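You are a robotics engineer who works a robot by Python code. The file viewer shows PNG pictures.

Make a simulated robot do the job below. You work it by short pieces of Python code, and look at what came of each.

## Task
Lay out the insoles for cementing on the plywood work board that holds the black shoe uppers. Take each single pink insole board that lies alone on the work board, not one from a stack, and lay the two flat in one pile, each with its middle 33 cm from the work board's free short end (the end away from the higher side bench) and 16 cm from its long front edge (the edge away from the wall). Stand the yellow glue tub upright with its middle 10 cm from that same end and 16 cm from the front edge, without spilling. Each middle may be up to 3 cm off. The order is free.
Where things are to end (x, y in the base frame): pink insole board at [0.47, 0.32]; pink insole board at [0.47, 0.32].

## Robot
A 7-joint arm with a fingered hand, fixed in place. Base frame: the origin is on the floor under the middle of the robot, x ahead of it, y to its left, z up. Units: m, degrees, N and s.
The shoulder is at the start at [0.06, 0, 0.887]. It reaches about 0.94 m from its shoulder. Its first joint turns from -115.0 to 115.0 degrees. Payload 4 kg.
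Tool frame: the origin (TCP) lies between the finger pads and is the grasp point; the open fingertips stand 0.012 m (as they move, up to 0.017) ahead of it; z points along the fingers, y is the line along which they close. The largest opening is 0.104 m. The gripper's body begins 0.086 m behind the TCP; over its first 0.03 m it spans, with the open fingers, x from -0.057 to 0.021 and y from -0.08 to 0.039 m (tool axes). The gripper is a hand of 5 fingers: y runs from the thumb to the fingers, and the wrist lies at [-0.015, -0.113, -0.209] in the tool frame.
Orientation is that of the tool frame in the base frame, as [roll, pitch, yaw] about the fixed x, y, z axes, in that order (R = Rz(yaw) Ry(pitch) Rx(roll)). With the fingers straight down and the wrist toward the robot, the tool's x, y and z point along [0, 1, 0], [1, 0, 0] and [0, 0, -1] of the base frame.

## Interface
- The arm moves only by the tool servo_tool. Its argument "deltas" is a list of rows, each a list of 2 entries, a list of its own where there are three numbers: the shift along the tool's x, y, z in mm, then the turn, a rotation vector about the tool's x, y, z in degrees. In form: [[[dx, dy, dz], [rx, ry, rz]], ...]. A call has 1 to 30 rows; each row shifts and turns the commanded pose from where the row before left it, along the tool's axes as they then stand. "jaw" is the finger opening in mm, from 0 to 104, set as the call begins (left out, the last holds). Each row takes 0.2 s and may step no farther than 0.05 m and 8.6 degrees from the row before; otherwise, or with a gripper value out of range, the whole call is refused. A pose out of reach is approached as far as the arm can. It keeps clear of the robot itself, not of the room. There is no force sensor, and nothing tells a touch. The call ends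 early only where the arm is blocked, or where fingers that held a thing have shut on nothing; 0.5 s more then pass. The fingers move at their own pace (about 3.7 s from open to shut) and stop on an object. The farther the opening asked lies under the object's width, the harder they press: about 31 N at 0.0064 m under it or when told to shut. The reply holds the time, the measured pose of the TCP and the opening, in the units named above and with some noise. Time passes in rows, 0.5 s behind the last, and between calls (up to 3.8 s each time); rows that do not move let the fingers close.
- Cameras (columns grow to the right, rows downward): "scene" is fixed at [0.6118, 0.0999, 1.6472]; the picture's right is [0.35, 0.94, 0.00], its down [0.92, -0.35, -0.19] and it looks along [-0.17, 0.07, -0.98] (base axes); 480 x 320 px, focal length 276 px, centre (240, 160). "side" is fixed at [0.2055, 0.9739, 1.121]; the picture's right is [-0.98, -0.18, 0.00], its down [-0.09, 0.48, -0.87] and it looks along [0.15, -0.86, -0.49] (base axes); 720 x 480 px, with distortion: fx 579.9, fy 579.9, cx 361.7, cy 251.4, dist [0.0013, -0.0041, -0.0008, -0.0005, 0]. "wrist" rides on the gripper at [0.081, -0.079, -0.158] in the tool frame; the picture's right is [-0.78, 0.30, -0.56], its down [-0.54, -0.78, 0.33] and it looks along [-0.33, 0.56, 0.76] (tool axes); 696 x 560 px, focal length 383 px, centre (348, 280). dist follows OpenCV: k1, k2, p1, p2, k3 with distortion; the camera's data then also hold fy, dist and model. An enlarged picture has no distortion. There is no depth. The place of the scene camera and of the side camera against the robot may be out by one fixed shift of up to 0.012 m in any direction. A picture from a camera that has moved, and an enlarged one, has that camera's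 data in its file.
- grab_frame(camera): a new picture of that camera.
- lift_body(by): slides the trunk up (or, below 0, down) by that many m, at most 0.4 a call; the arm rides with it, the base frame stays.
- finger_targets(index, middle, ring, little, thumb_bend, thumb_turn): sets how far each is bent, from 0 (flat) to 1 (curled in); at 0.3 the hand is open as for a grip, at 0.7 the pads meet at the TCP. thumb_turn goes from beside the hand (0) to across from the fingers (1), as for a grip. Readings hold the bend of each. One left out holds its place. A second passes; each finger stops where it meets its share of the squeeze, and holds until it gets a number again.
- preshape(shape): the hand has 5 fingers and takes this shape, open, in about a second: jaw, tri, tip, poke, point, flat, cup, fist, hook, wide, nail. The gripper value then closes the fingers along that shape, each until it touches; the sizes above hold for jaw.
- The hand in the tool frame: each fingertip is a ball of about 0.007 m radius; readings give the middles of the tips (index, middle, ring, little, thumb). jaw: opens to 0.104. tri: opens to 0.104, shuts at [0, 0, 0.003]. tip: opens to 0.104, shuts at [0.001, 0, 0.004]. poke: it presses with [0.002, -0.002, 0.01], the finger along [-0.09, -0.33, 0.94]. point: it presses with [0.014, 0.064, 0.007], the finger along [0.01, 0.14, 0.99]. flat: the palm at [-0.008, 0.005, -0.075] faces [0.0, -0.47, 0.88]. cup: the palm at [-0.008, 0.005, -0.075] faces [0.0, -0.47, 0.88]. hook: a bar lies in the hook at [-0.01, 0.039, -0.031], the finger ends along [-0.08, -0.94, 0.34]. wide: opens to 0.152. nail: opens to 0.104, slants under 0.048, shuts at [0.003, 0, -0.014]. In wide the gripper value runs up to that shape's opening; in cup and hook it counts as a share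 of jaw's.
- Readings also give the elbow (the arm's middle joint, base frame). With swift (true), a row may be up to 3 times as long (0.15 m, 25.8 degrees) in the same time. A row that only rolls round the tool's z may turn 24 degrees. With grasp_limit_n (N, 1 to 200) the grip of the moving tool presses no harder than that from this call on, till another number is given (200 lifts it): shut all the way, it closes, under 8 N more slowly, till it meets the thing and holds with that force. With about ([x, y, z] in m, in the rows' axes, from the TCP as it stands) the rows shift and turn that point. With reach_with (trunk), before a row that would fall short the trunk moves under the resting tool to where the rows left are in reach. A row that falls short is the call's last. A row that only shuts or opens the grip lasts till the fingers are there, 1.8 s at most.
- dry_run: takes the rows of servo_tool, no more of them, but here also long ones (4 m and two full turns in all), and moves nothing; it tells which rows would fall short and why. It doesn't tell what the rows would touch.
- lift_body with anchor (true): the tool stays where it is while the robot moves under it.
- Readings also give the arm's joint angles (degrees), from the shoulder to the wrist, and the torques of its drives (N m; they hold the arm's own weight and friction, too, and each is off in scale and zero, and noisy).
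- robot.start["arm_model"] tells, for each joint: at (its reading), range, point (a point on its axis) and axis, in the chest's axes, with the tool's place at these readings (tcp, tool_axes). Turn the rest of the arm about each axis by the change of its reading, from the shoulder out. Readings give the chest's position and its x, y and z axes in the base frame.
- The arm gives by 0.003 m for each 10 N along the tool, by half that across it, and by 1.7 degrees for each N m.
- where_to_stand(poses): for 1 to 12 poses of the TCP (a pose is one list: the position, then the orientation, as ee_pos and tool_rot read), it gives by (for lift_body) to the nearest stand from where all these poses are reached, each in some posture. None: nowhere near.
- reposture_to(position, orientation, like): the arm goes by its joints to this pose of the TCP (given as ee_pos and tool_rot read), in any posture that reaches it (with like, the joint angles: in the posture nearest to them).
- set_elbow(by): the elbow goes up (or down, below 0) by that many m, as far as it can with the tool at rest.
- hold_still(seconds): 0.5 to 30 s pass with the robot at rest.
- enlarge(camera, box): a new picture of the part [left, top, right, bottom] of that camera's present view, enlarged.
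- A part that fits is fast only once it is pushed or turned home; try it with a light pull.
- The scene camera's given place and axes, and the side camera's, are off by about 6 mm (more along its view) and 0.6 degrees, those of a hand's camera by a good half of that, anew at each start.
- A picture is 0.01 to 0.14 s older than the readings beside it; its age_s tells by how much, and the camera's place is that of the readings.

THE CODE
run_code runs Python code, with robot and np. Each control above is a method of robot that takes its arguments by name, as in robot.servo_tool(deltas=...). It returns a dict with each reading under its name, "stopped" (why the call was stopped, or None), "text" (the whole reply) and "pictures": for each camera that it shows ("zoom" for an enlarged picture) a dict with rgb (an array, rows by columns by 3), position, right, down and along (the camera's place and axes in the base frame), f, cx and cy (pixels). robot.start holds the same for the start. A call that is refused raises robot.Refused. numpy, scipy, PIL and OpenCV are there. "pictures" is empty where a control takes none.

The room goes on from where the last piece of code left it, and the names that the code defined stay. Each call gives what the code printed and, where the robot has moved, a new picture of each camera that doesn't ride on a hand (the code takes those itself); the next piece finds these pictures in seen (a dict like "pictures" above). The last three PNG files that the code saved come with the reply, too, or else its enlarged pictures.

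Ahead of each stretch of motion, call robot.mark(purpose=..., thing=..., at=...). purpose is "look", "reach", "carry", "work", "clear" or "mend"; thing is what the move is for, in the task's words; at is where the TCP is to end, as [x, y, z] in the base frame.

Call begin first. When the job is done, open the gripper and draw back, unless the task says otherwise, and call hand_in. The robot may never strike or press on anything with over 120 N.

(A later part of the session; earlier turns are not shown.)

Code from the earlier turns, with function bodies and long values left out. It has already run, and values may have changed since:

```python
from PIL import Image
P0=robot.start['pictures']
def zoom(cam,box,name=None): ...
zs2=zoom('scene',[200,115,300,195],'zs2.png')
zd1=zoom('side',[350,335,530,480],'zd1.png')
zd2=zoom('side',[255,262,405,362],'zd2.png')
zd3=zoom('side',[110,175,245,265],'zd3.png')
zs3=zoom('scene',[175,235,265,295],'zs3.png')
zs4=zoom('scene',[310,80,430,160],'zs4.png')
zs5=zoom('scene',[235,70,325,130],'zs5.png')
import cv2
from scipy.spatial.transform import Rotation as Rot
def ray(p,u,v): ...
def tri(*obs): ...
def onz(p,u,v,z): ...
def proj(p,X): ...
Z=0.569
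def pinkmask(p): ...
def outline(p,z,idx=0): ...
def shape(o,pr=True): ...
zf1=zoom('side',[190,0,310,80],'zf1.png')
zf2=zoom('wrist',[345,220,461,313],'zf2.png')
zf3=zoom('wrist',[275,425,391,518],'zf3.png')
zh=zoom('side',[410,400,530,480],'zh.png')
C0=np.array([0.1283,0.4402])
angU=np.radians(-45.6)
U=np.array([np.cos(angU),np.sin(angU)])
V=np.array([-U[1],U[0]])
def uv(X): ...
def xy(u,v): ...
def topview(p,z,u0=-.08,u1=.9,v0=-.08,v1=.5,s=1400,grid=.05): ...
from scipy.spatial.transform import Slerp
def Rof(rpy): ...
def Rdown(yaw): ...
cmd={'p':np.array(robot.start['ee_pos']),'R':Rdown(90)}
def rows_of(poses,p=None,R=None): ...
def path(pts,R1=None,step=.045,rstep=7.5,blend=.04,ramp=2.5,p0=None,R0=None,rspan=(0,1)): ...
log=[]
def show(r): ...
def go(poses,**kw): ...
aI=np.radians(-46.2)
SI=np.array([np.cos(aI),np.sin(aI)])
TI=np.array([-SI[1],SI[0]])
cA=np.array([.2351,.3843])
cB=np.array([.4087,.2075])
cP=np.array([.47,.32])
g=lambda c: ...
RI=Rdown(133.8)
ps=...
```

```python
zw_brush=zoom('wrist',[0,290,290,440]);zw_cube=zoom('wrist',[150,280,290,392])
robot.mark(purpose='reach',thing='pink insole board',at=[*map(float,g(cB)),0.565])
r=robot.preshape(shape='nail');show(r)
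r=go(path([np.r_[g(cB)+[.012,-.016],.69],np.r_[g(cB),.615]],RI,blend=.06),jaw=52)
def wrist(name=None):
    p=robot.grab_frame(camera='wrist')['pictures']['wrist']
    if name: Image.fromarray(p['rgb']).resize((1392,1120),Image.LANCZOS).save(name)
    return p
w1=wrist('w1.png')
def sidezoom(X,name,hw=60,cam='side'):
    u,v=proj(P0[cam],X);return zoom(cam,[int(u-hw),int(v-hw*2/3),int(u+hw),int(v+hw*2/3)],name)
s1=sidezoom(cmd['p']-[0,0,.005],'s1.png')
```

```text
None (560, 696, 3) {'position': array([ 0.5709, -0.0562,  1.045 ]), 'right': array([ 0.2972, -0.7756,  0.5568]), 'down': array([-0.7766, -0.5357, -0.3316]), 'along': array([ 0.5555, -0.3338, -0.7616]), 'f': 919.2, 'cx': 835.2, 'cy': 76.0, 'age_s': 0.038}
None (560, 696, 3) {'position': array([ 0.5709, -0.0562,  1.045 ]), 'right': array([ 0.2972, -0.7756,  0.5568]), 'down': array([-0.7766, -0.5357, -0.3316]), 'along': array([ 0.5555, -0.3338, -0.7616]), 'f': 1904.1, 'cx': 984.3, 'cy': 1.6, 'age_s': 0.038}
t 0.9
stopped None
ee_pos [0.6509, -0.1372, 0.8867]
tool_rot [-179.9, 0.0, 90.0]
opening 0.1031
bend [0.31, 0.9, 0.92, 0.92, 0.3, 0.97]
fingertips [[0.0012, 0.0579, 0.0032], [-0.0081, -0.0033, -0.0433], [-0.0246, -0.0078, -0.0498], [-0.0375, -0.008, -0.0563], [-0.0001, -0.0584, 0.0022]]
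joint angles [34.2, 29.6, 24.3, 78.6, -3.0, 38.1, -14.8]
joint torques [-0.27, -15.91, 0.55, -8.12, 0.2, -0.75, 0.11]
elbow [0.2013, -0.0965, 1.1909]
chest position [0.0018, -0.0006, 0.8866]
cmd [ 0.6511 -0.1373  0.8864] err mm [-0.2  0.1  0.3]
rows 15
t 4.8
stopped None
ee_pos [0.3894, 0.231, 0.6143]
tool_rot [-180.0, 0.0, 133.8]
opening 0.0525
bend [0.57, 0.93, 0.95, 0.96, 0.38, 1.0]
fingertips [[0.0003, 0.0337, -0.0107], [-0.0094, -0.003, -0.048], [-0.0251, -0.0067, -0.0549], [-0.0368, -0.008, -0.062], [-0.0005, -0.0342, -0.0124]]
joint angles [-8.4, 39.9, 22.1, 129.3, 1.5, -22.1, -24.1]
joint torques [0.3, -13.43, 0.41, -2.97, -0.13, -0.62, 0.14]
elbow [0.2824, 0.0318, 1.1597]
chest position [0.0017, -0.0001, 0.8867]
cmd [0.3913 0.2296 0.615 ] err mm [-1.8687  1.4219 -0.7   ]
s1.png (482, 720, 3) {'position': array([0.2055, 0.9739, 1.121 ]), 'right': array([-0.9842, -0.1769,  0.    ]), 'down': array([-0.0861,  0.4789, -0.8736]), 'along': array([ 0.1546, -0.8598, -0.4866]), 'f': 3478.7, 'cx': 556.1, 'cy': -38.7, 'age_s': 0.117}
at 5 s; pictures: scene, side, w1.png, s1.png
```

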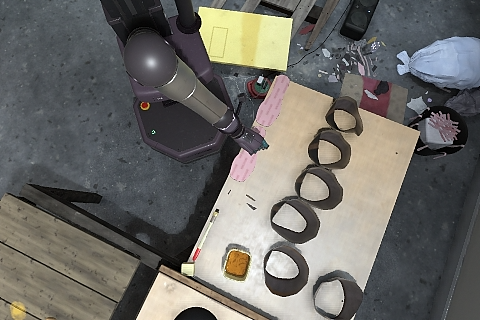

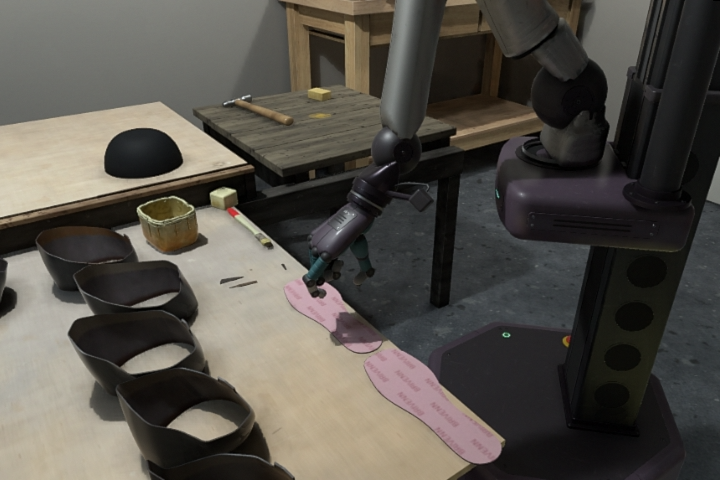

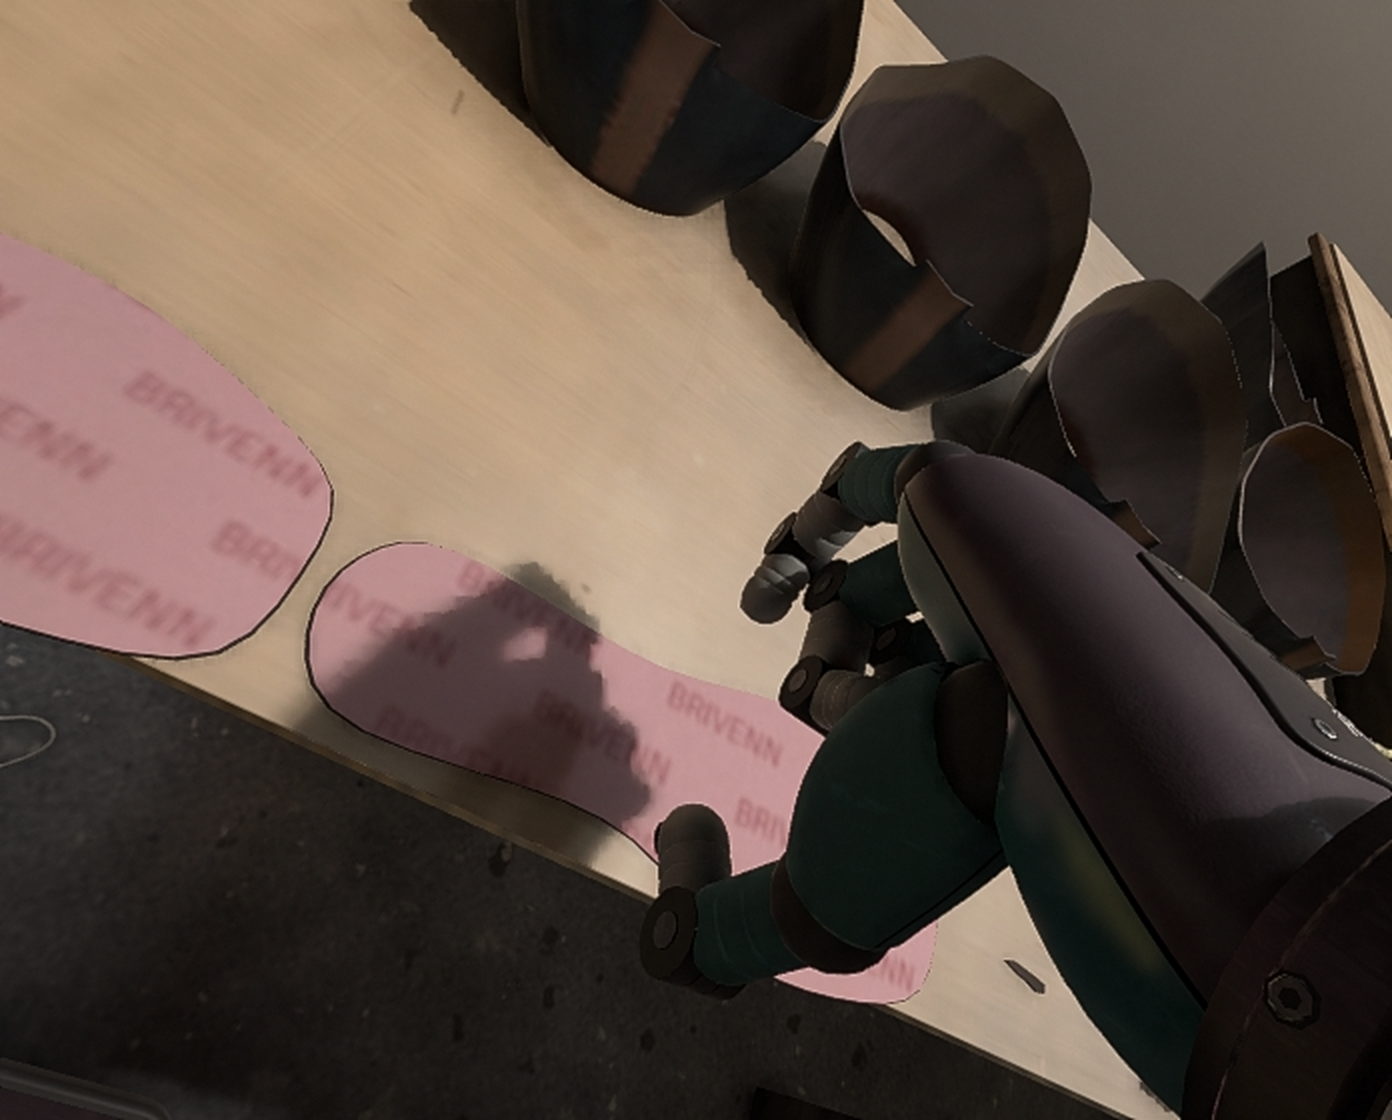

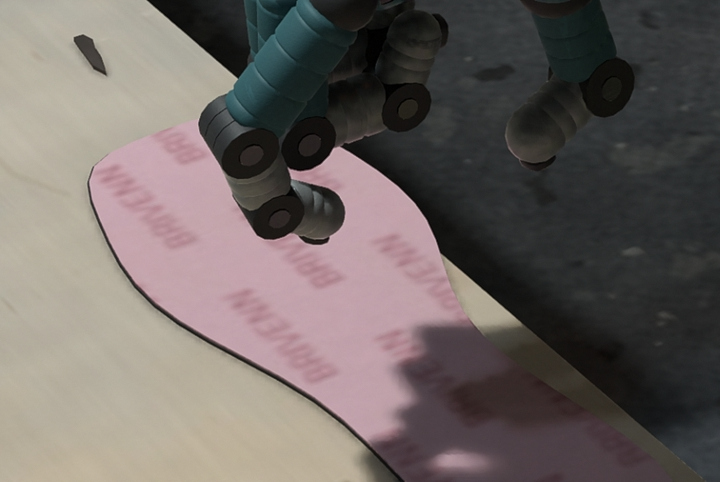

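```python
r1=r
wa=zoom('wrist',[330,250,446,343],'wa.png')
wb=zoom('wrist',[290,380,406,473],'wb.png')
wc=zoom('wrist',[130,230,362,417],'wc.png')
def tips(r): return np.array(r['ee_pos'])+Rof(r['tool_rot']).apply(np.array(r['fingertips']))
T=tips(r1);print(T[[0,4]])
print(proj(wa,T[0]),proj(wb,T[4]),proj(s1,T[[0,4]]))
print({a:b for a,b in w1.items() if a!='rgb'})
```

```text
wa.png (560, 696, 3) {'position': array([0.2778, 0.2355, 0.7729]), 'right': array([ 0.7517, -0.3534,  0.5567]), 'down': array([-0.1891, -0.9243, -0.3315]), 'along': array([ 0.6318,  0.144 , -0.7617]), 'f': 2298.0, 'cx': 108.0, 'cy': 181.0, 'age_s': 0.026}
wb.png (560, 696, 3) {'position': array([0.2778, 0.2355, 0.7729]), 'right': array([ 0.7517, -0.3534,  0.5567]), 'down': array([-0.1891, -0.9243, -0.3315]), 'along': array([ 0.6318,  0.144 , -0.7617]), 'f': 2298.0, 'cx': 348.0, 'cy': -599.0, 'age_s': 0.026}
wc.png (560, 696, 3) {'position': array([0.2778, 0.2355, 0.7729]), 'right': array([ 0.7517, -0.3534,  0.5567]), 'down': array([-0.1891, -0.9243, -0.3315]), 'along': array([ 0.6318,  0.144 , -0.7617]), 'f': 1147.0, 'cx': 653.5, 'cy': 149.7, 'age_s': 0.026}
[[0.4135 0.2545 0.625 ]
 [0.3651 0.207  0.6267]]
[255.9753 246.8604] [267.1726 226.5556] [[253.9637 237.7764]
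 [475.6963 152.4224]]
{'position': array([0.2778, 0.2355, 0.7729]), 'right': array([ 0.7517, -0.3534,  0.5567]), 'down': array([-0.1891, -0.9243, -0.3315]), 'along': array([ 0.6318,  0.144 , -0.7617]), 'f': 383.0, 'cx': 348.0, 'cy': 280.0, 'age_s': 0.026}
at 5 s; pictures: wa.png, wb.png, wc.png
```

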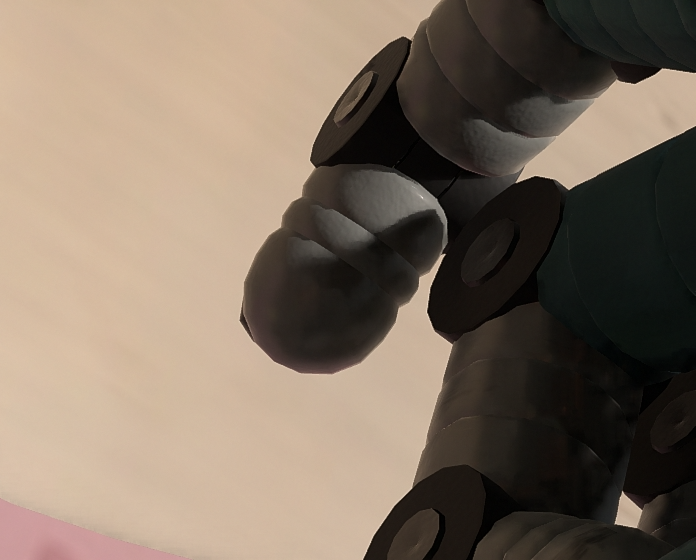

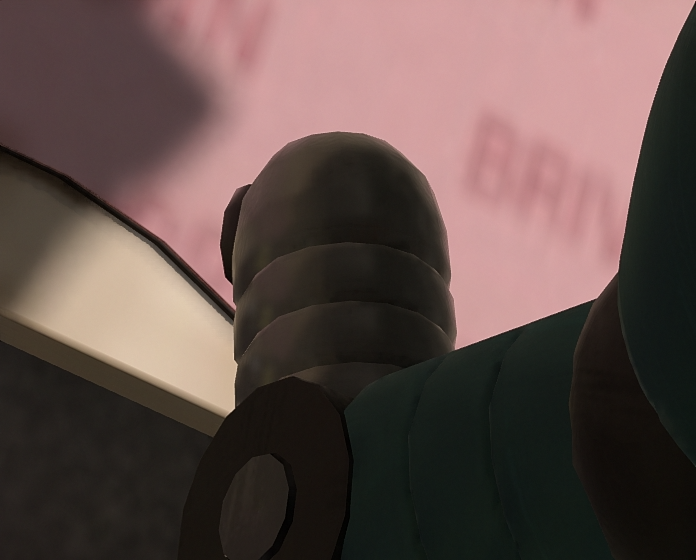

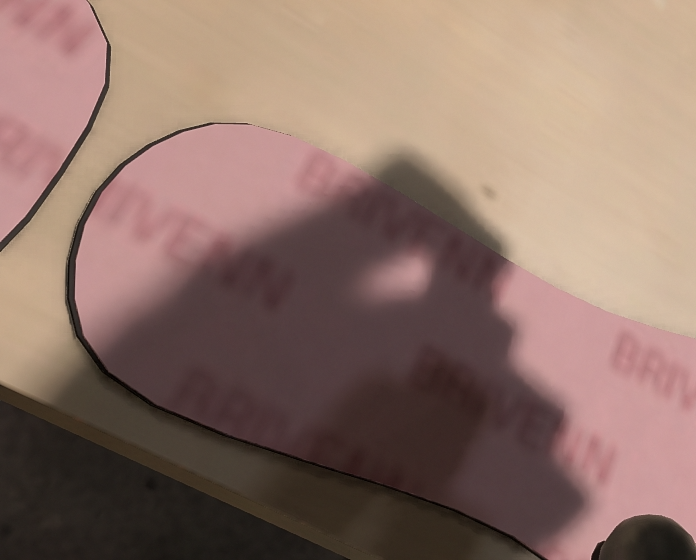

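```python
Image.fromarray(zw_cube['rgb']).save('a.png')
wd=zoom('wrist',[420,430,536,523]);we=zoom('wrist',[170,5,286,98])
Image.fromarray(np.hstack([wd['rgb'],we['rgb']])).save('b.png')
sc1=zoom('scene',[240,110,330,170]);sd1=zoom('side',[230,390,350,470])
im=np.zeros((640,960+720,3),np.uint8);im[:,:960]=cv2.resize(sc1['rgb'],(960,640),interpolation=cv2.INTER_CUBIC);im[:482,960:]=sd1['rgb']
Image.fromarray(im).save('c.png')
```

```text
None (560, 696, 3) {'position': array([0.2778, 0.2355, 0.7729]), 'right': array([ 0.7517, -0.3534,  0.5567]), 'down': array([-0.1891, -0.9243, -0.3315]), 'along': array([ 0.6318,  0.144 , -0.7617]), 'f': 2298.0, 'cx': -432.0, 'cy': -899.0, 'age_s': 0.026}
None (560, 696, 3) {'position': array([0.2778, 0.2355, 0.7729]), 'right': array([ 0.7517, -0.3534,  0.5567]), 'down': array([-0.1891, -0.9243, -0.3315]), 'along': array([ 0.6318,  0.144 , -0.7617]), 'f': 2298.0, 'cx': 1068.0, 'cy': 1651.0, 'age_s': 0.026}
None (320, 480, 3) {'position': array([0.6118, 0.0999, 1.6472]), 'right': array([0.3513, 0.9363, 0.    ]), 'down': array([ 0.9199, -0.3452, -0.186 ]), 'along': array([-0.1742,  0.0653, -0.9825]), 'f': 1473.1, 'cx': 0.0, 'cy': 266.7, 'age_s': 0.102}
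None (482, 720, 3) {'position': array([0.2055, 0.9739, 1.121 ]), 'right': array([-0.9842, -0.1769,  0.    ]), 'down': array([-0.0861,  0.4789, -0.8736]), 'along': array([ 0.1546, -0.8598, -0.4866]), 'f': 3478.7, 'cx': 789.7, 'cy': -831.2, 'age_s': 0.117}
at 5 s; pictures: a.png, b.png, c.png
```

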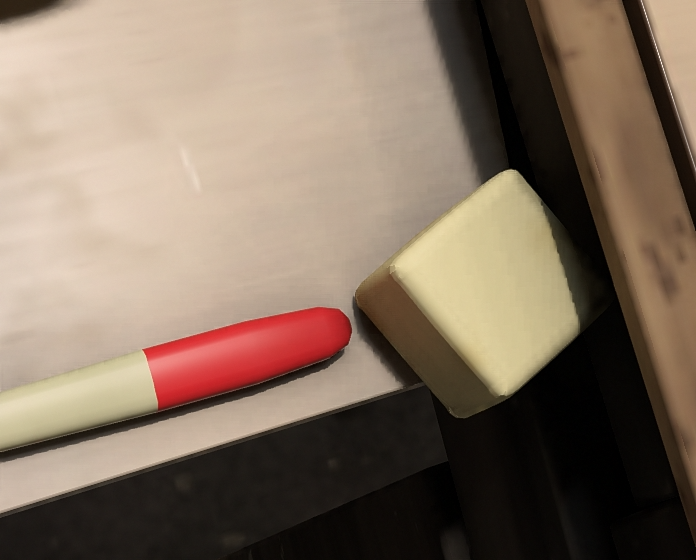

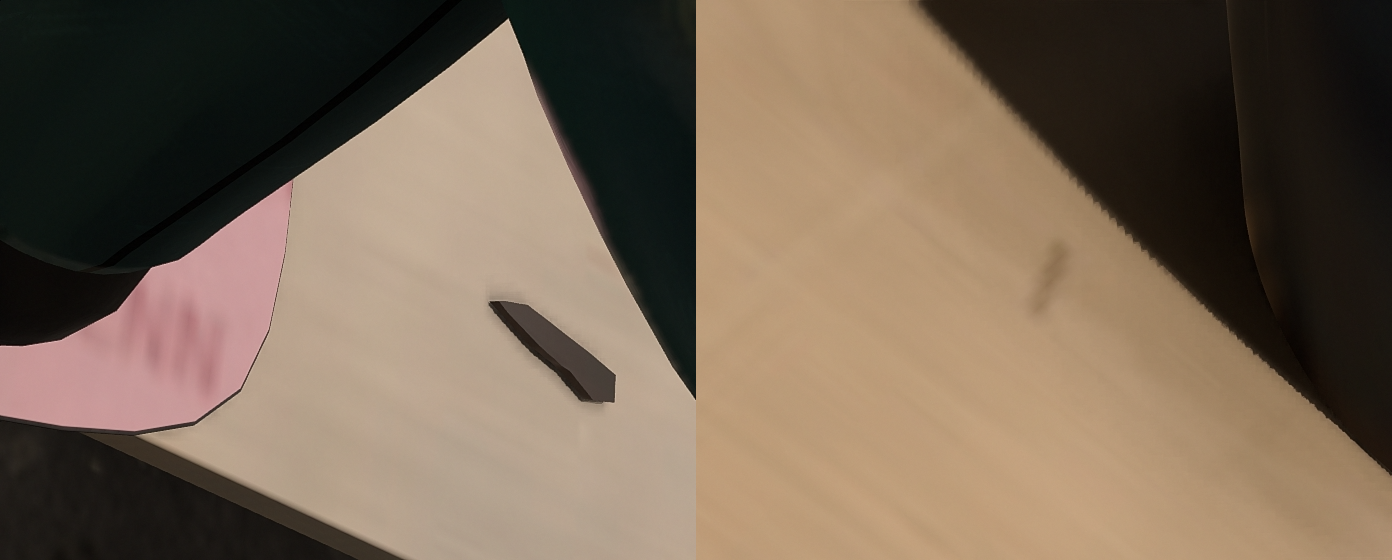

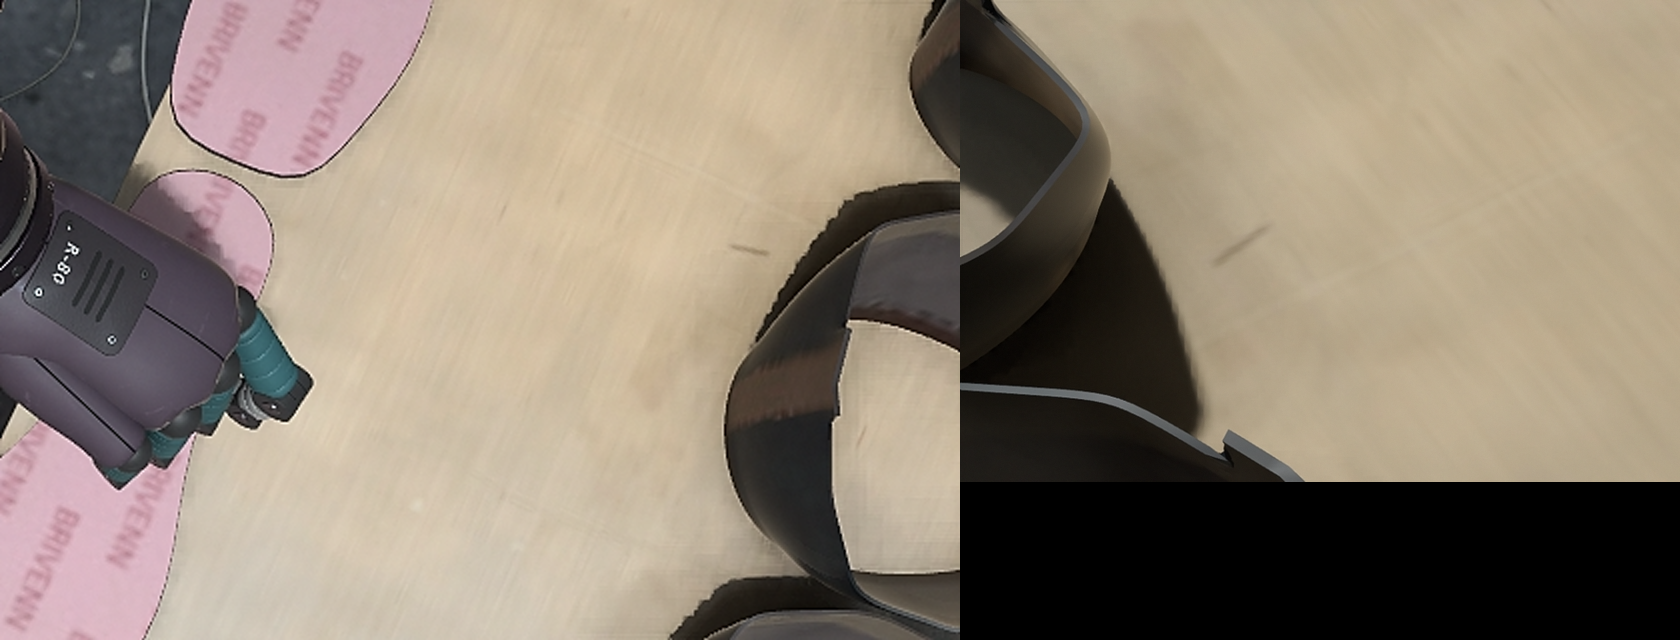

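```python
from scipy.optimize import least_squares
def camid(p):
    if np.allclose(p['position'],P0['scene']['position'],atol=1e-3):return 0
    if np.allclose(p['position'],P0['side']['position'],atol=1e-3):return 1
    return 2
def fix(p,x=None):
    x=CAL if x is None else x
    i=camid(p);d=x[6*i:6*i+6]
    M=np.stack([p['right'],p['down'],p['along']],1)
    M2=M@Rot.from_rotvec(d[3:]).as_matrix()
    q=dict(p);q['position']=p['position']+M@d[:3];q['right'],q['down'],q['along']=M2.T
    return q
T0=tips(robot.start);T1=tips(r1)
known=[(zf2,150,287,T0[0],8),(zf2,278,378,T0[1],5),(zf2,424,443,T0[2],5),(zf3,215,335,T0[4],15),(zf1,175,377,T0[0],2),(zf1,522,383,T0[4],2),
 (wa,319,299,T1[0],4),(wb,342,240,T1[4],5),(s1,319,214,T1[0],2),(s1,534,135,T1[4],2)]
unk={'corner':(0,[(zs5,220,29,1),(zd1,575,348,1.5)]),
 'scrap':(.0015,[(zs2,164,297,1),(zd2,152,40,1.5),(s1,106,74,1.5),(wd,489,301,3)]),
 'brush':(None,[(zs3,129,72,1),(zd3,679,222,6),(zw_cube,151,380,2)]),
 'scratch':(0,[(zs3,177,132.5,1),(zd3,546,244,2),(zw_cube,191,170,3)]),
 'dot':(0,[(zd2,345,369,1.5),(wc,489,191,2)]),
 'mark':(0,[(sc1,375,125,1),(sd1,281,247,2),(we,353,278,4)]),
 'toe':(.0025,[(zd1,108,93,2),(wc,106,45,3),(sc1,151,88,3)])}
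names=list(unk)
def res(x):
    r=[]
    for i,(sp,sa) in enumerate([(.007,.6),(.007,.6),(.004,.4)]):
        r+=list(x[6*i:6*i+3]/sp)+list(x[6*i+3:6*i+6]/np.radians(sa))
    for p,u,v,X,s in known: r+=list((proj(fix(p,x),X)-[u,v])/s)
    for k,n in enumerate(names):
        X=x[19+3*k:22+3*k];h,obs=unk[n]
        if h is not None:r.append((X[2]-x[18]-h)/.0004)
        for p,u,v,s in obs:r+=list((proj(fix(p,x),X)-[u,v])/s)
    return np.array(r)
x0=np.r_[np.zeros(18),.569,np.concatenate([tri(*[o[:3] for o in unk[n][1]])[0] for n in names])]
sol=least_squares(res,x0,x_scale=.001,loss='soft_l1',f_scale=2);CAL=sol.x
print(sol.x[:18].reshape(3,6)*np.r_[[1000]*3,[57.3]*3]);cov=np.linalg.inv(sol.jac.T@sol.jac)
print('Z',sol.x[18],np.sqrt(cov[18,18]));print(sol.x[19:].reshape(-1,3));print(np.round(sol.fun,1))
Z=sol.x[18]
for p in (zs5,zd1,zs2,zd2):
    c,a,s,t=shape(outline(fix(p),Z+.0025),False);print(c,np.degrees(a),s.min(),s.max())
```

```text
[[  0.228   -2.9455  -3.0672  -0.4298  -0.0338  -0.5981]
 [-10.8138   0.0793  -2.8337  -0.3067  -0.3394  -0.2693]
 [ -4.5409  -4.3554  -7.3002   0.2336  -0.2372  -0.1379]]
Z 0.5609301520439403 0.000661799142937068
[[ 0.134   0.4387  0.5611]
 [ 0.5221  0.0973  0.5622]
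 [ 0.6913 -0.0911  0.5667]
 [ 0.7422 -0.0732  0.561 ]
 [ 0.4007  0.282   0.5611]
 [ 0.4186  0.4776  0.5612]
 [ 0.3324  0.3268  0.5631]]
[ 0.  -0.4 -0.4 -0.7 -0.1 -1.  -1.5  0.  -0.4 -0.5 -0.6 -0.4 -1.1 -1.1 -1.8  0.6 -0.6 -0.3  1.4 -1.3  1.2 -2.8  1.3 -1.1  1.3 -3.2  0.3  0.4 -0.2  0.6 -2.2
  0.9 -0.5  4.1 -1.2  1.3  1.1 -1.1  0.4 -0.5  0.4  0.1  0.5 -0.6  0.7 -0.3 -0.  -0.5 -0.  -0.7 -0.2 -0.1 -0.3  0.1  0.   0.1 -0.2 -0.1  0.1 -0.1  0.1 -0.2
  0.1 -0.1  0.2  0.3 -0.3  0.3 -0.2  0.3  0.7  0.4 -0.3 -0.2  0.3 -0.2  0.9 -0.9  1.1 -2.1  0.4 -0.9  0.1 -0.4]
[0.242  0.3829] -45.55031351656398 -131.13402651592304 109.84697226237664
[0.2419 0.3839] -45.59204159121813 -130.59301886484866 109.83277567279885
[0.4189 0.2067] -45.556897823764636 -131.2098638788804 109.89509343136378
[0.4182 0.2079] -45.584759518377524 -130.60120375882502 110.1303115755723
at 5 s; pictures: none, as the robot has not moved
```

```python
C0=np.array([0.134,0.4387])
e1=onz(fix(zs3),68,138,Z);e2=onz(fix(zs4),441.5,207,Z)
angU=np.arctan2(*(e1[:2]-C0)[::-1]);print(np.degrees(angU));U=np.array([np.cos(angU),np.sin(angU)]);V=np.array([-U[1],U[0]])
print(uv(e2),uv(cP))
aI=np.radians(-45.57);SI=np.array([np.cos(aI),np.sin(aI)]);TI=np.array([-SI[1],SI[0]])
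cA=np.array([.242,.3835]);cB=np.array([.4185,.2073])
print(uv(cA),uv(cB),uv(g(cB)))
im=topview(fix(w1),Z+.0025,.2,.5,-.03,.11,4500,.01)
for k in(-1,1):
    u,v=uv(g(cB)+k*.034*TI);cv2.circle(im,(int((u-.2)*4500),int((.11-v)*4500)),31,(0,255,0),2)
u,v=uv(cB);cv2.circle(im,(int((u-.2)*4500),int((.11-v)*4500)),5,(255,255,0),2)
Image.fromarray(im).save('a.png')
Image.fromarray(s1['rgb'][20:280,190:650]).resize((1380,780),Image.BICUBIC).point(lambda x:255*(x/255)**.6).save('b.png')
```

```text
-44.99211830368681
[-0.0233  0.6338] [0.3215 0.1536]
[0.1154 0.0373] [0.3648 0.0375] [0.3368 0.0405]
at 5 s; pictures: a.png, b.png
```

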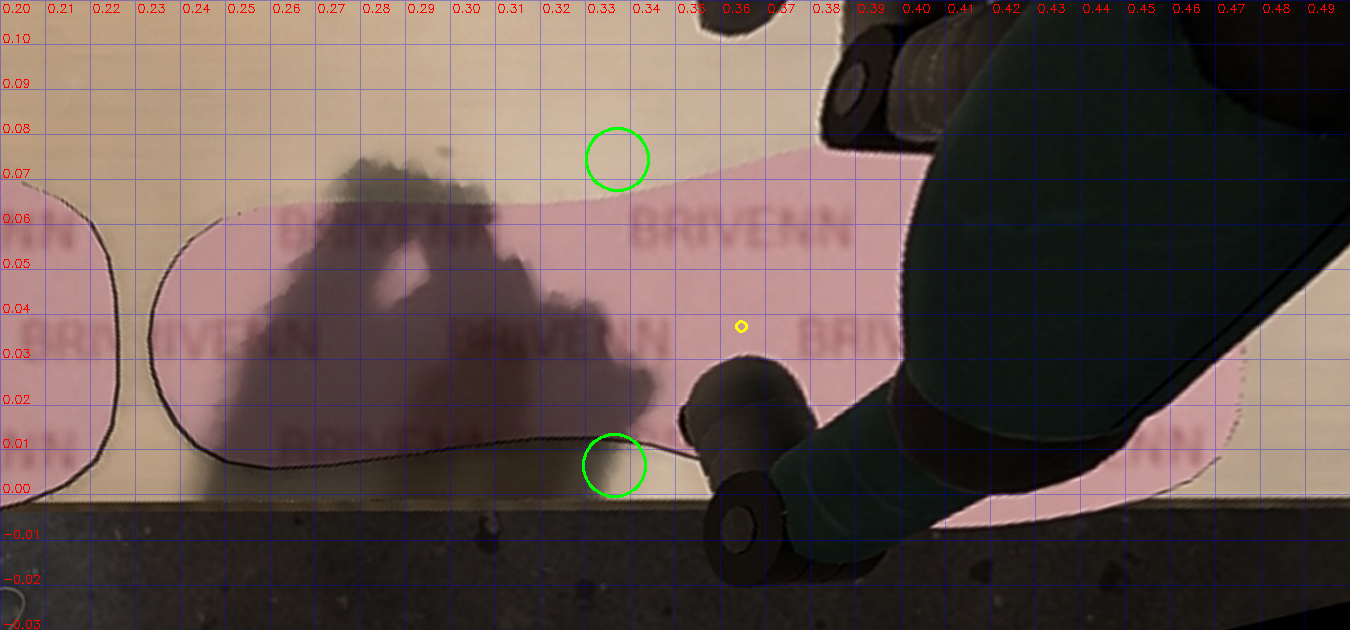

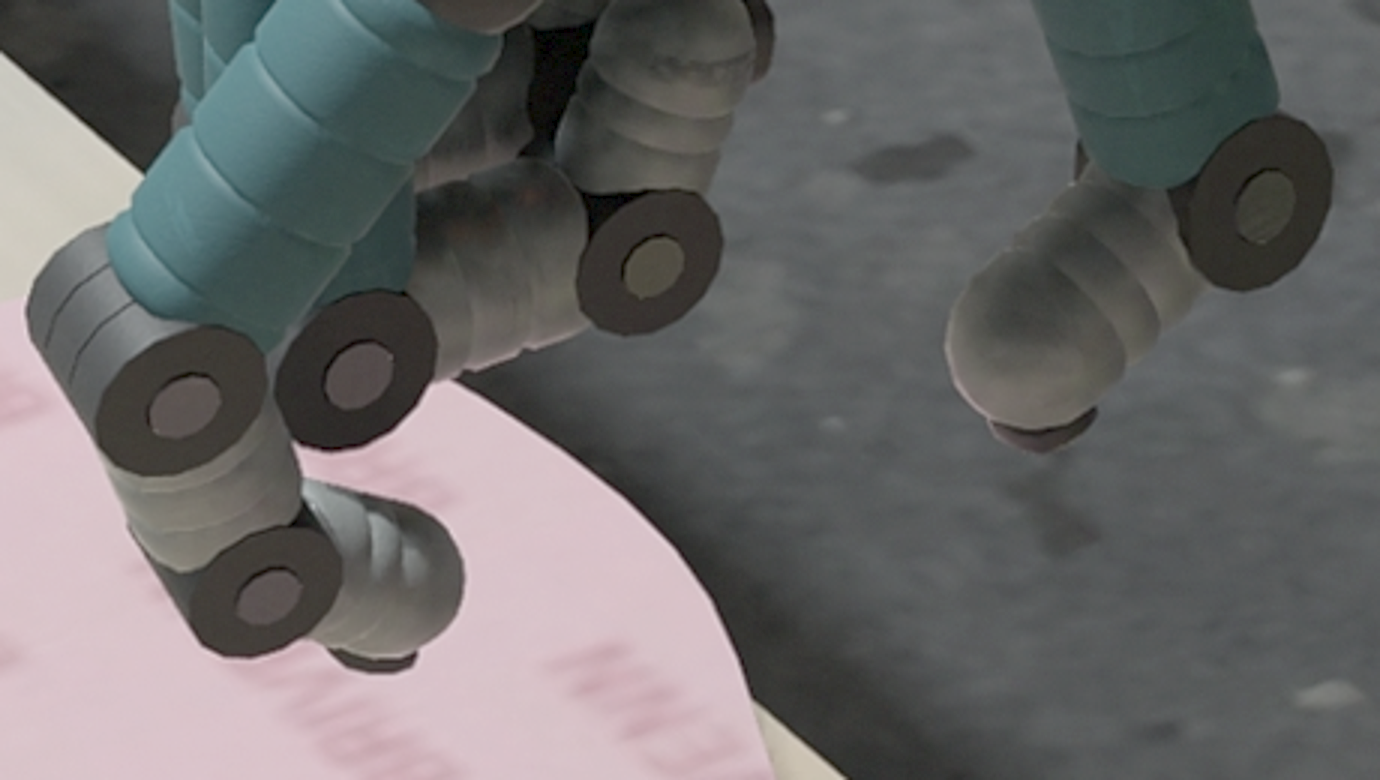

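```python
q=robot.grab_frame(camera='wrist');print({k:v for k,v in q.items() if k!='pictures'});print({a:b for a,b in q['pictures']['wrist'].items() if a!='rgb'})
d=robot.dry_run(deltas=[[[0,0,0],[0,0,0]]]);print({k:v for k,v in d.items() if k!='pictures'})
print(T1)
print(cmd['p']+cmd['R'].apply(r1['fingertips']))
for rr,p in((robot.start,P0['wrist']),(r1,w1)):
    print(Rof(rr['tool_rot']).inv().apply(p['position']-rr['ee_pos']))
print(r1['text']);print(r1['pictures'].keys())
```

```text
{'stopped': None, 'text': 'taken', 'taken': ''}
{'position': array([0.2778, 0.2355, 0.7729]), 'right': array([ 0.7517, -0.3534,  0.5567]), 'down': array([-0.1891, -0.9243, -0.3315]), 'along': array([ 0.6318,  0.144 , -0.7617]), 'f': 383.0, 'cx': 348.0, 'cy': 280.0, 'age_s': 0.026}
{'stopped': None, 'text': 'every row is in reach\nfingertips at the last pose, as now bent (base frame): [[0.413, 0.251, 0.627], [0.393, 0.22, 0.664], [0.401, 0.206, 0.671], [0.409, 0.196, 0.678], [0.365, 0.205, 0.628]]', 'every row is in reach': '', 'fingertips at the last pose, as now bent (base frame)': [[0.413, 0.251, 0.627], [0.393, 0.22, 0.664], [0.401, 0.206, 0.671], [0.409, 0.196, 0.678], [0.365, 0.205, 0.628]]}
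[[0.4135 0.2545 0.625 ]
 [0.3937 0.2221 0.6623]
 [0.4019 0.2082 0.6692]
 [0.4091 0.1989 0.6763]
 [0.3651 0.207  0.6267]]
[[0.4154 0.2531 0.6257]
 [0.3956 0.2207 0.663 ]
 [0.4038 0.2068 0.6699]
 [0.411  0.1975 0.677 ]
 [0.3669 0.2055 0.6274]]
[ 0.0811 -0.0805 -0.1585]
[ 0.0805 -0.0774 -0.1586]
t: 4.8
ee_pos: [0.3894, 0.231, 0.6143]
tool_rot: [-180.0, 0.0, 133.8]
opening: 0.0525
shape: nail
bend: [0.57, 0.93, 0.95, 0.96, 0.38, 1.0]
fingertips: [[0.0003, 0.0337, -0.0107], [-0.0094, -0.003, -0.048], [-0.0251, -0.0067, -0.0549], [-0.0368, -0.008, -0.062], [-0.0005, -0.0342, -0.0124]]
joint angles: [-8.4, 39.9, 22.1, 129.3, 1.5, -22.1, -24.1]
joint torques: [0.3, -13.43, 0.41, -2.97, -0.13, -0.62, 0.14]
elbow: [0.2824, 0.0318, 1.1597]
joints allow a turn about the tool's z of: [350.0, -220.0]
trunk travel left (down, up): [-0.467, 0.523]
chest position: [0.0017, -0.0001, 0.8867]
chest axes: [[1.0, 0.0, -0.0013], [0.0, 1.0, -0.0011], [0.0013, 0.0011, 1.0]]
dict_keys([])
at 5 s; pictures: scene, side
```

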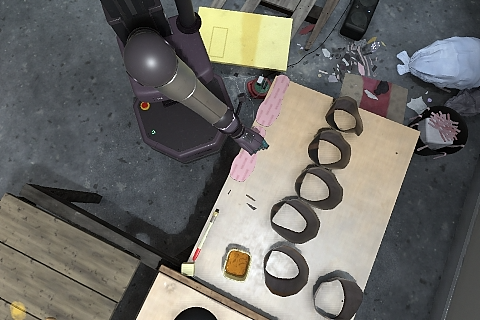

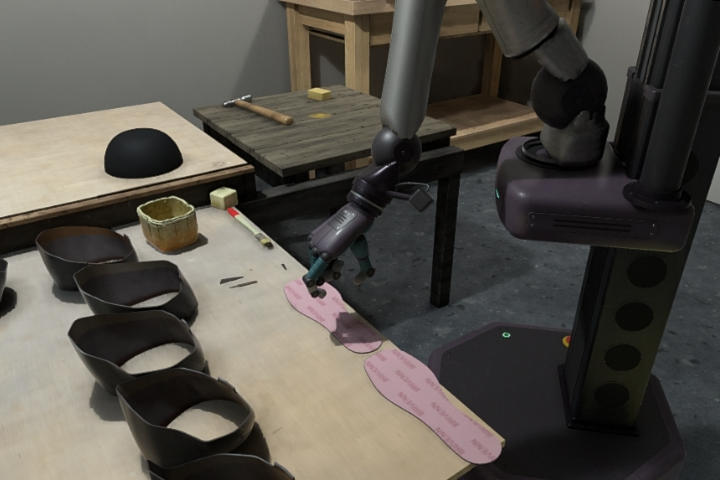

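```python
mnt=np.array([.081,-.079,-.158])
Mof=lambda p:np.stack([p['right'],p['down'],p['along']],1)
Mct=Rof(robot.start['tool_rot']).as_matrix().T@Mof(P0['wrist'])
def toolof(p):
    R=Rot.from_matrix(Mof(p)@Mct.T);return p['position']-R.apply(mnt),R
f0=np.array(robot.start['fingertips']);f1=np.array(r1['fingertips']);f1[0]=[.0003,.033,-.0113];f1[4]=[-.0005,-.0335,-.0128]
WP=[P0['wrist'],w1]
kn=[(zf2,150,287,0,f0[0],8),(zf2,278,378,0,f0[1],5),(zf2,424,443,0,f0[2],5),(zf3,215,335,0,f0[4],15),(zf1,175,377,0,f0[0],2),(zf1,522,383,0,f0[4],2),
 (wa,319,299,1,f1[0],5),(wb,342,240,1,f1[4],6),(s1,319,214,1,f1[0],2),(s1,534,135,1,f1[4],2)]
def calib():
    global CAL,Z,DW
    names=list(unk);n=len(WP);o=19+3*n
    def fx(p,x):
        q=fix(p,x)
        if camid(p)==2:
            k=int(np.argmin([np.linalg.norm(w['position']-p['position']) for w in WP]));q['position']=q['position']+x[19+3*k:22+3*k]
        return q
    def res(x):
        r=[]
        for i,(sp,sa) in enumerate([(.007,.6),(.007,.6),(.004,.4)]):
            r+=list(x[6*i:6*i+3]/sp)+list(x[6*i+3:6*i+6]/np.radians(sa))
        r+=list(x[19:o]/.0012)
        for p,u,v,k,f,s in kn:
            t,R=toolof(WP[k]);r+=list((proj(fx(p,x),t+x[19+3*k:22+3*k]+R.apply(f))-[u,v])/s)
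        for k,nm in enumerate(names):
            X=x[o+3*k:o+3+3*k];h,obs=unk[nm]
            if h is not None:r.append((X[2]-x[18]-h)/.0004)
            for p,u,v,s in obs:r+=list((proj(fx(p,x),X)-[u,v])/s)
        return np.array(r)
    x0=np.r_[np.zeros(18),.565,np.zeros(3*n),np.concatenate([tri(*[ob[:3] for ob in unk[nm][1]])[0] for nm in names])]
    sol=least_squares(res,x0,x_scale=.001,loss='soft_l1',f_scale=2);CAL=sol.x;Z=sol.x[18];DW=sol.x[19:o].reshape(-1,3)
    cov=np.linalg.inv(sol.jac.T@sol.jac)
    print(sol.x[:18].reshape(3,6)*np.r_[[1000]*3,[57.3]*3]);print('Z',Z,np.sqrt(cov[18,18]),'DW',DW*1000);print(np.round(sol.fun,1));print('corner',sol.x[o:o+3])
calib()
cs=[]
for p in (zs5,zd1,zs2,zd2):
    c,a,s,t=shape(outline(fix(p),Z+.0025),False);print(c,np.degrees(a),s.min(),s.max());cs.append(c)
tcp1=toolof(w1)[0]+DW[1];print('tcp',tcp1,toolof(w1)[1].as_euler('xyz',degrees=True))
q=fix(w1);q['position']=q['position']+DW[1]
Image.fromarray(topview(q,Z+.0025,.2,.5,-.03,.11,4500,.01)).save('a.png')
```

```text
[[  0.7707  -1.0695  -2.1651  -0.3976  -0.1172  -0.531 ]
 [-11.512   -0.9131  -1.8462  -0.3456  -0.3155  -0.1828]
 [ -3.6182  -5.613   -5.344   -0.0998  -0.2338  -0.1354]]
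Z 0.560329710079295 0.0012474667915665413 DW [[ 0.4728  0.5496  0.1205]
 [-0.7377 -0.6678 -0.2387]]
[ 0.1 -0.2 -0.3 -0.7 -0.2 -0.9 -1.6 -0.1 -0.3 -0.6 -0.5 -0.3 -0.9 -1.4 -1.3 -0.2 -0.6 -0.3  0.4  0.5  0.1 -0.6 -0.6 -0.2  0.1 -0.4 -0.4 -1.3 -0.   0.6 -0.1
 -0.8  0.2  0.1  0.1 -0.  -1.1 -0.3  0.8  1.2 -0.4  0.6 -0.3 -1.2  0.3 -0.4  0.1 -0.1  0.4 -0.5  0.7 -0.3  0.  -0.1  0.1 -0.2  0.2  0.  -0.2  0.   0.   0.1
 -0.1 -0.1  0.2 -0.1  0.2 -0.1  0.5 -0.   0.1  0.6 -0.2  0.7 -0.   0.5  0.2  0.1  0.   0.1  0.1  0.   0.1 -0.8  0.9 -1.9  0.4 -0.8  0.3 -0.4]
corner [0.1349 0.4375 0.5604]
[0.2431 0.3815] -45.5985236611795 -131.05426352708744 109.77175009344265
[0.2427 0.3827] -45.650886111917316 -130.71781004754308 109.92661715038803
[0.4196 0.2052] -45.60727049233092 -131.1397115004341 109.83267464404813
[0.4191 0.2062] -45.640235125734684 -130.73513259620265 110.23133353615862
tcp [0.3899 0.2309 0.6145] [-179.8908   -0.0021  133.8449]
at 5 s; pictures: a.png
```

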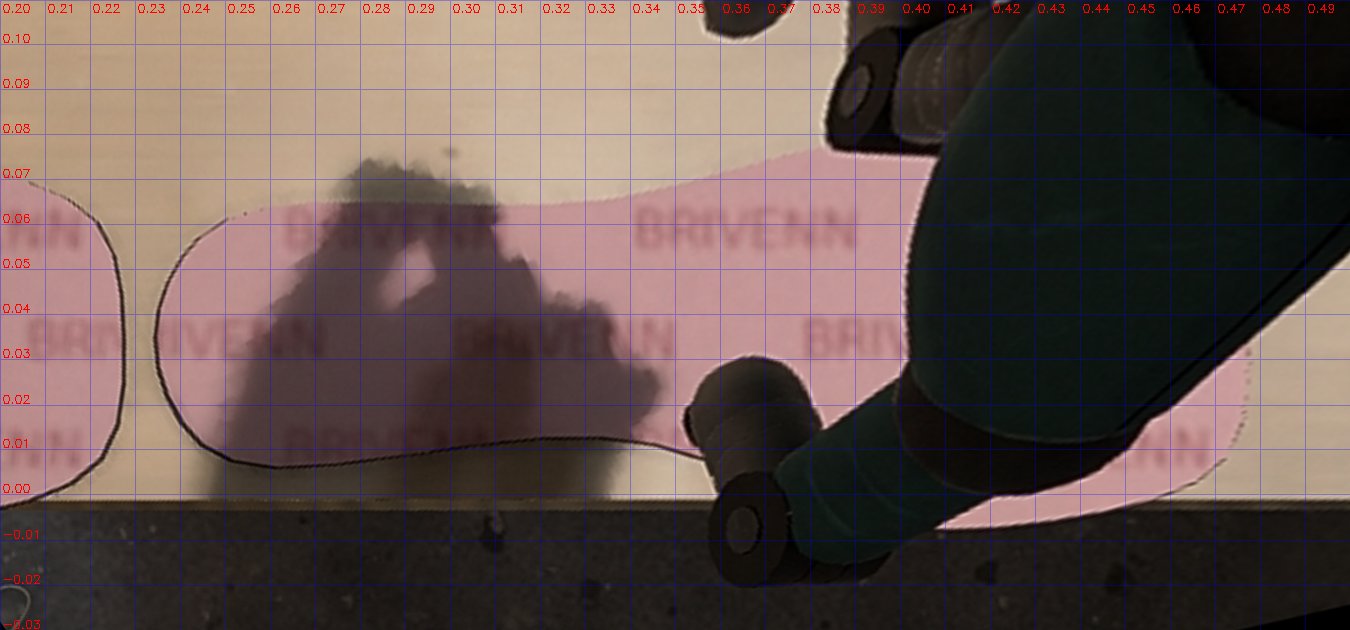

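```python
cA=np.array([.2429,.3821]);cB=np.array([.4193,.2057])
cmd['p']=np.array([.3896,.2300,.615]);RI=Rdown(134.4)
gB=xy(.334,.039);print(gB,(gB-cB)@SI,(gB-cB)@TI)
robot.mark(purpose='reach',thing='pink insole board',at=[*map(float,gB),0.558])
r2=go(path([np.r_[gB,.58],np.r_[gB,.564]],RI,step=.02,ramp=1.5))
w2=wrist();wz2=zoom('wrist',[230,240,520,473],'a.png')
s2=sidezoom(cmd['p']+[0,0,.005],'b.png')
print(toolof(w2)[0])
def bright(p,name,box=None,k=2,gam=.6):
    a=p['rgb'] if box is None else p['rgb'][box[1]:box[3],box[0]:box[2]]
    Image.fromarray(a).resize((a.shape[1]*k,a.shape[0]*k),Image.BICUBIC).point(lambda x:255*(x/255)**gam).save(name)
bright(wz2,'a.png');bright(s2,'b.png')
```

```text
[0.3978 0.2301] -0.03251774025863532 0.0017408532839091036
rows 4
t 6.0
stopped None
ee_pos [0.3969, 0.2284, 0.5635]
tool_rot [-179.8, 0.0, 134.4]
opening 0.0525
bend [0.57, 0.93, 0.95, 0.96, 0.38, 1.0]
fingertips [[0.0003, 0.0337, -0.0107], [-0.0094, -0.003, -0.048], [-0.0251, -0.0067, -0.0549], [-0.0368, -0.008, -0.062], [-0.0005, -0.0342, -0.0124]]
joint angles [-8.4, 50.4, 20.0, 125.7, -1.8, -28.1, -25.7]
joint torques [-0.14, -13.9, 0.19, -2.54, -0.12, -0.78, 0.03]
elbow [0.3292, 0.0397, 1.1092]
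chest position [0.0019, -0.0001, 0.8867]
cmd [0.3978 0.2301 0.564 ] err mm [-0.8795 -1.7398 -0.5   ]
a.png (560, 696, 3) {'position': array([0.2836, 0.2327, 0.7224]), 'right': array([ 0.7549, -0.3482,  0.5557]), 'down': array([-0.1833, -0.9257, -0.3309]), 'along': array([ 0.6297,  0.1479, -0.7627]), 'f': 919.2, 'cx': 283.2, 'cy': 96.4, 'age_s': 0.037}
b.png (482, 720, 3) {'position': array([0.2055, 0.9739, 1.121 ]), 'right': array([-0.9842, -0.1769,  0.    ]), 'down': array([-0.0861,  0.4789, -0.8736]), 'along': array([ 0.1546, -0.8598, -0.4866]), 'f': 3478.7, 'cx': 574.2, 'cy': -164.8, 'age_s': 0.062}
[0.3963 0.2295 0.5641]
at 6 s; pictures: scene, side, a.png, b.png
```

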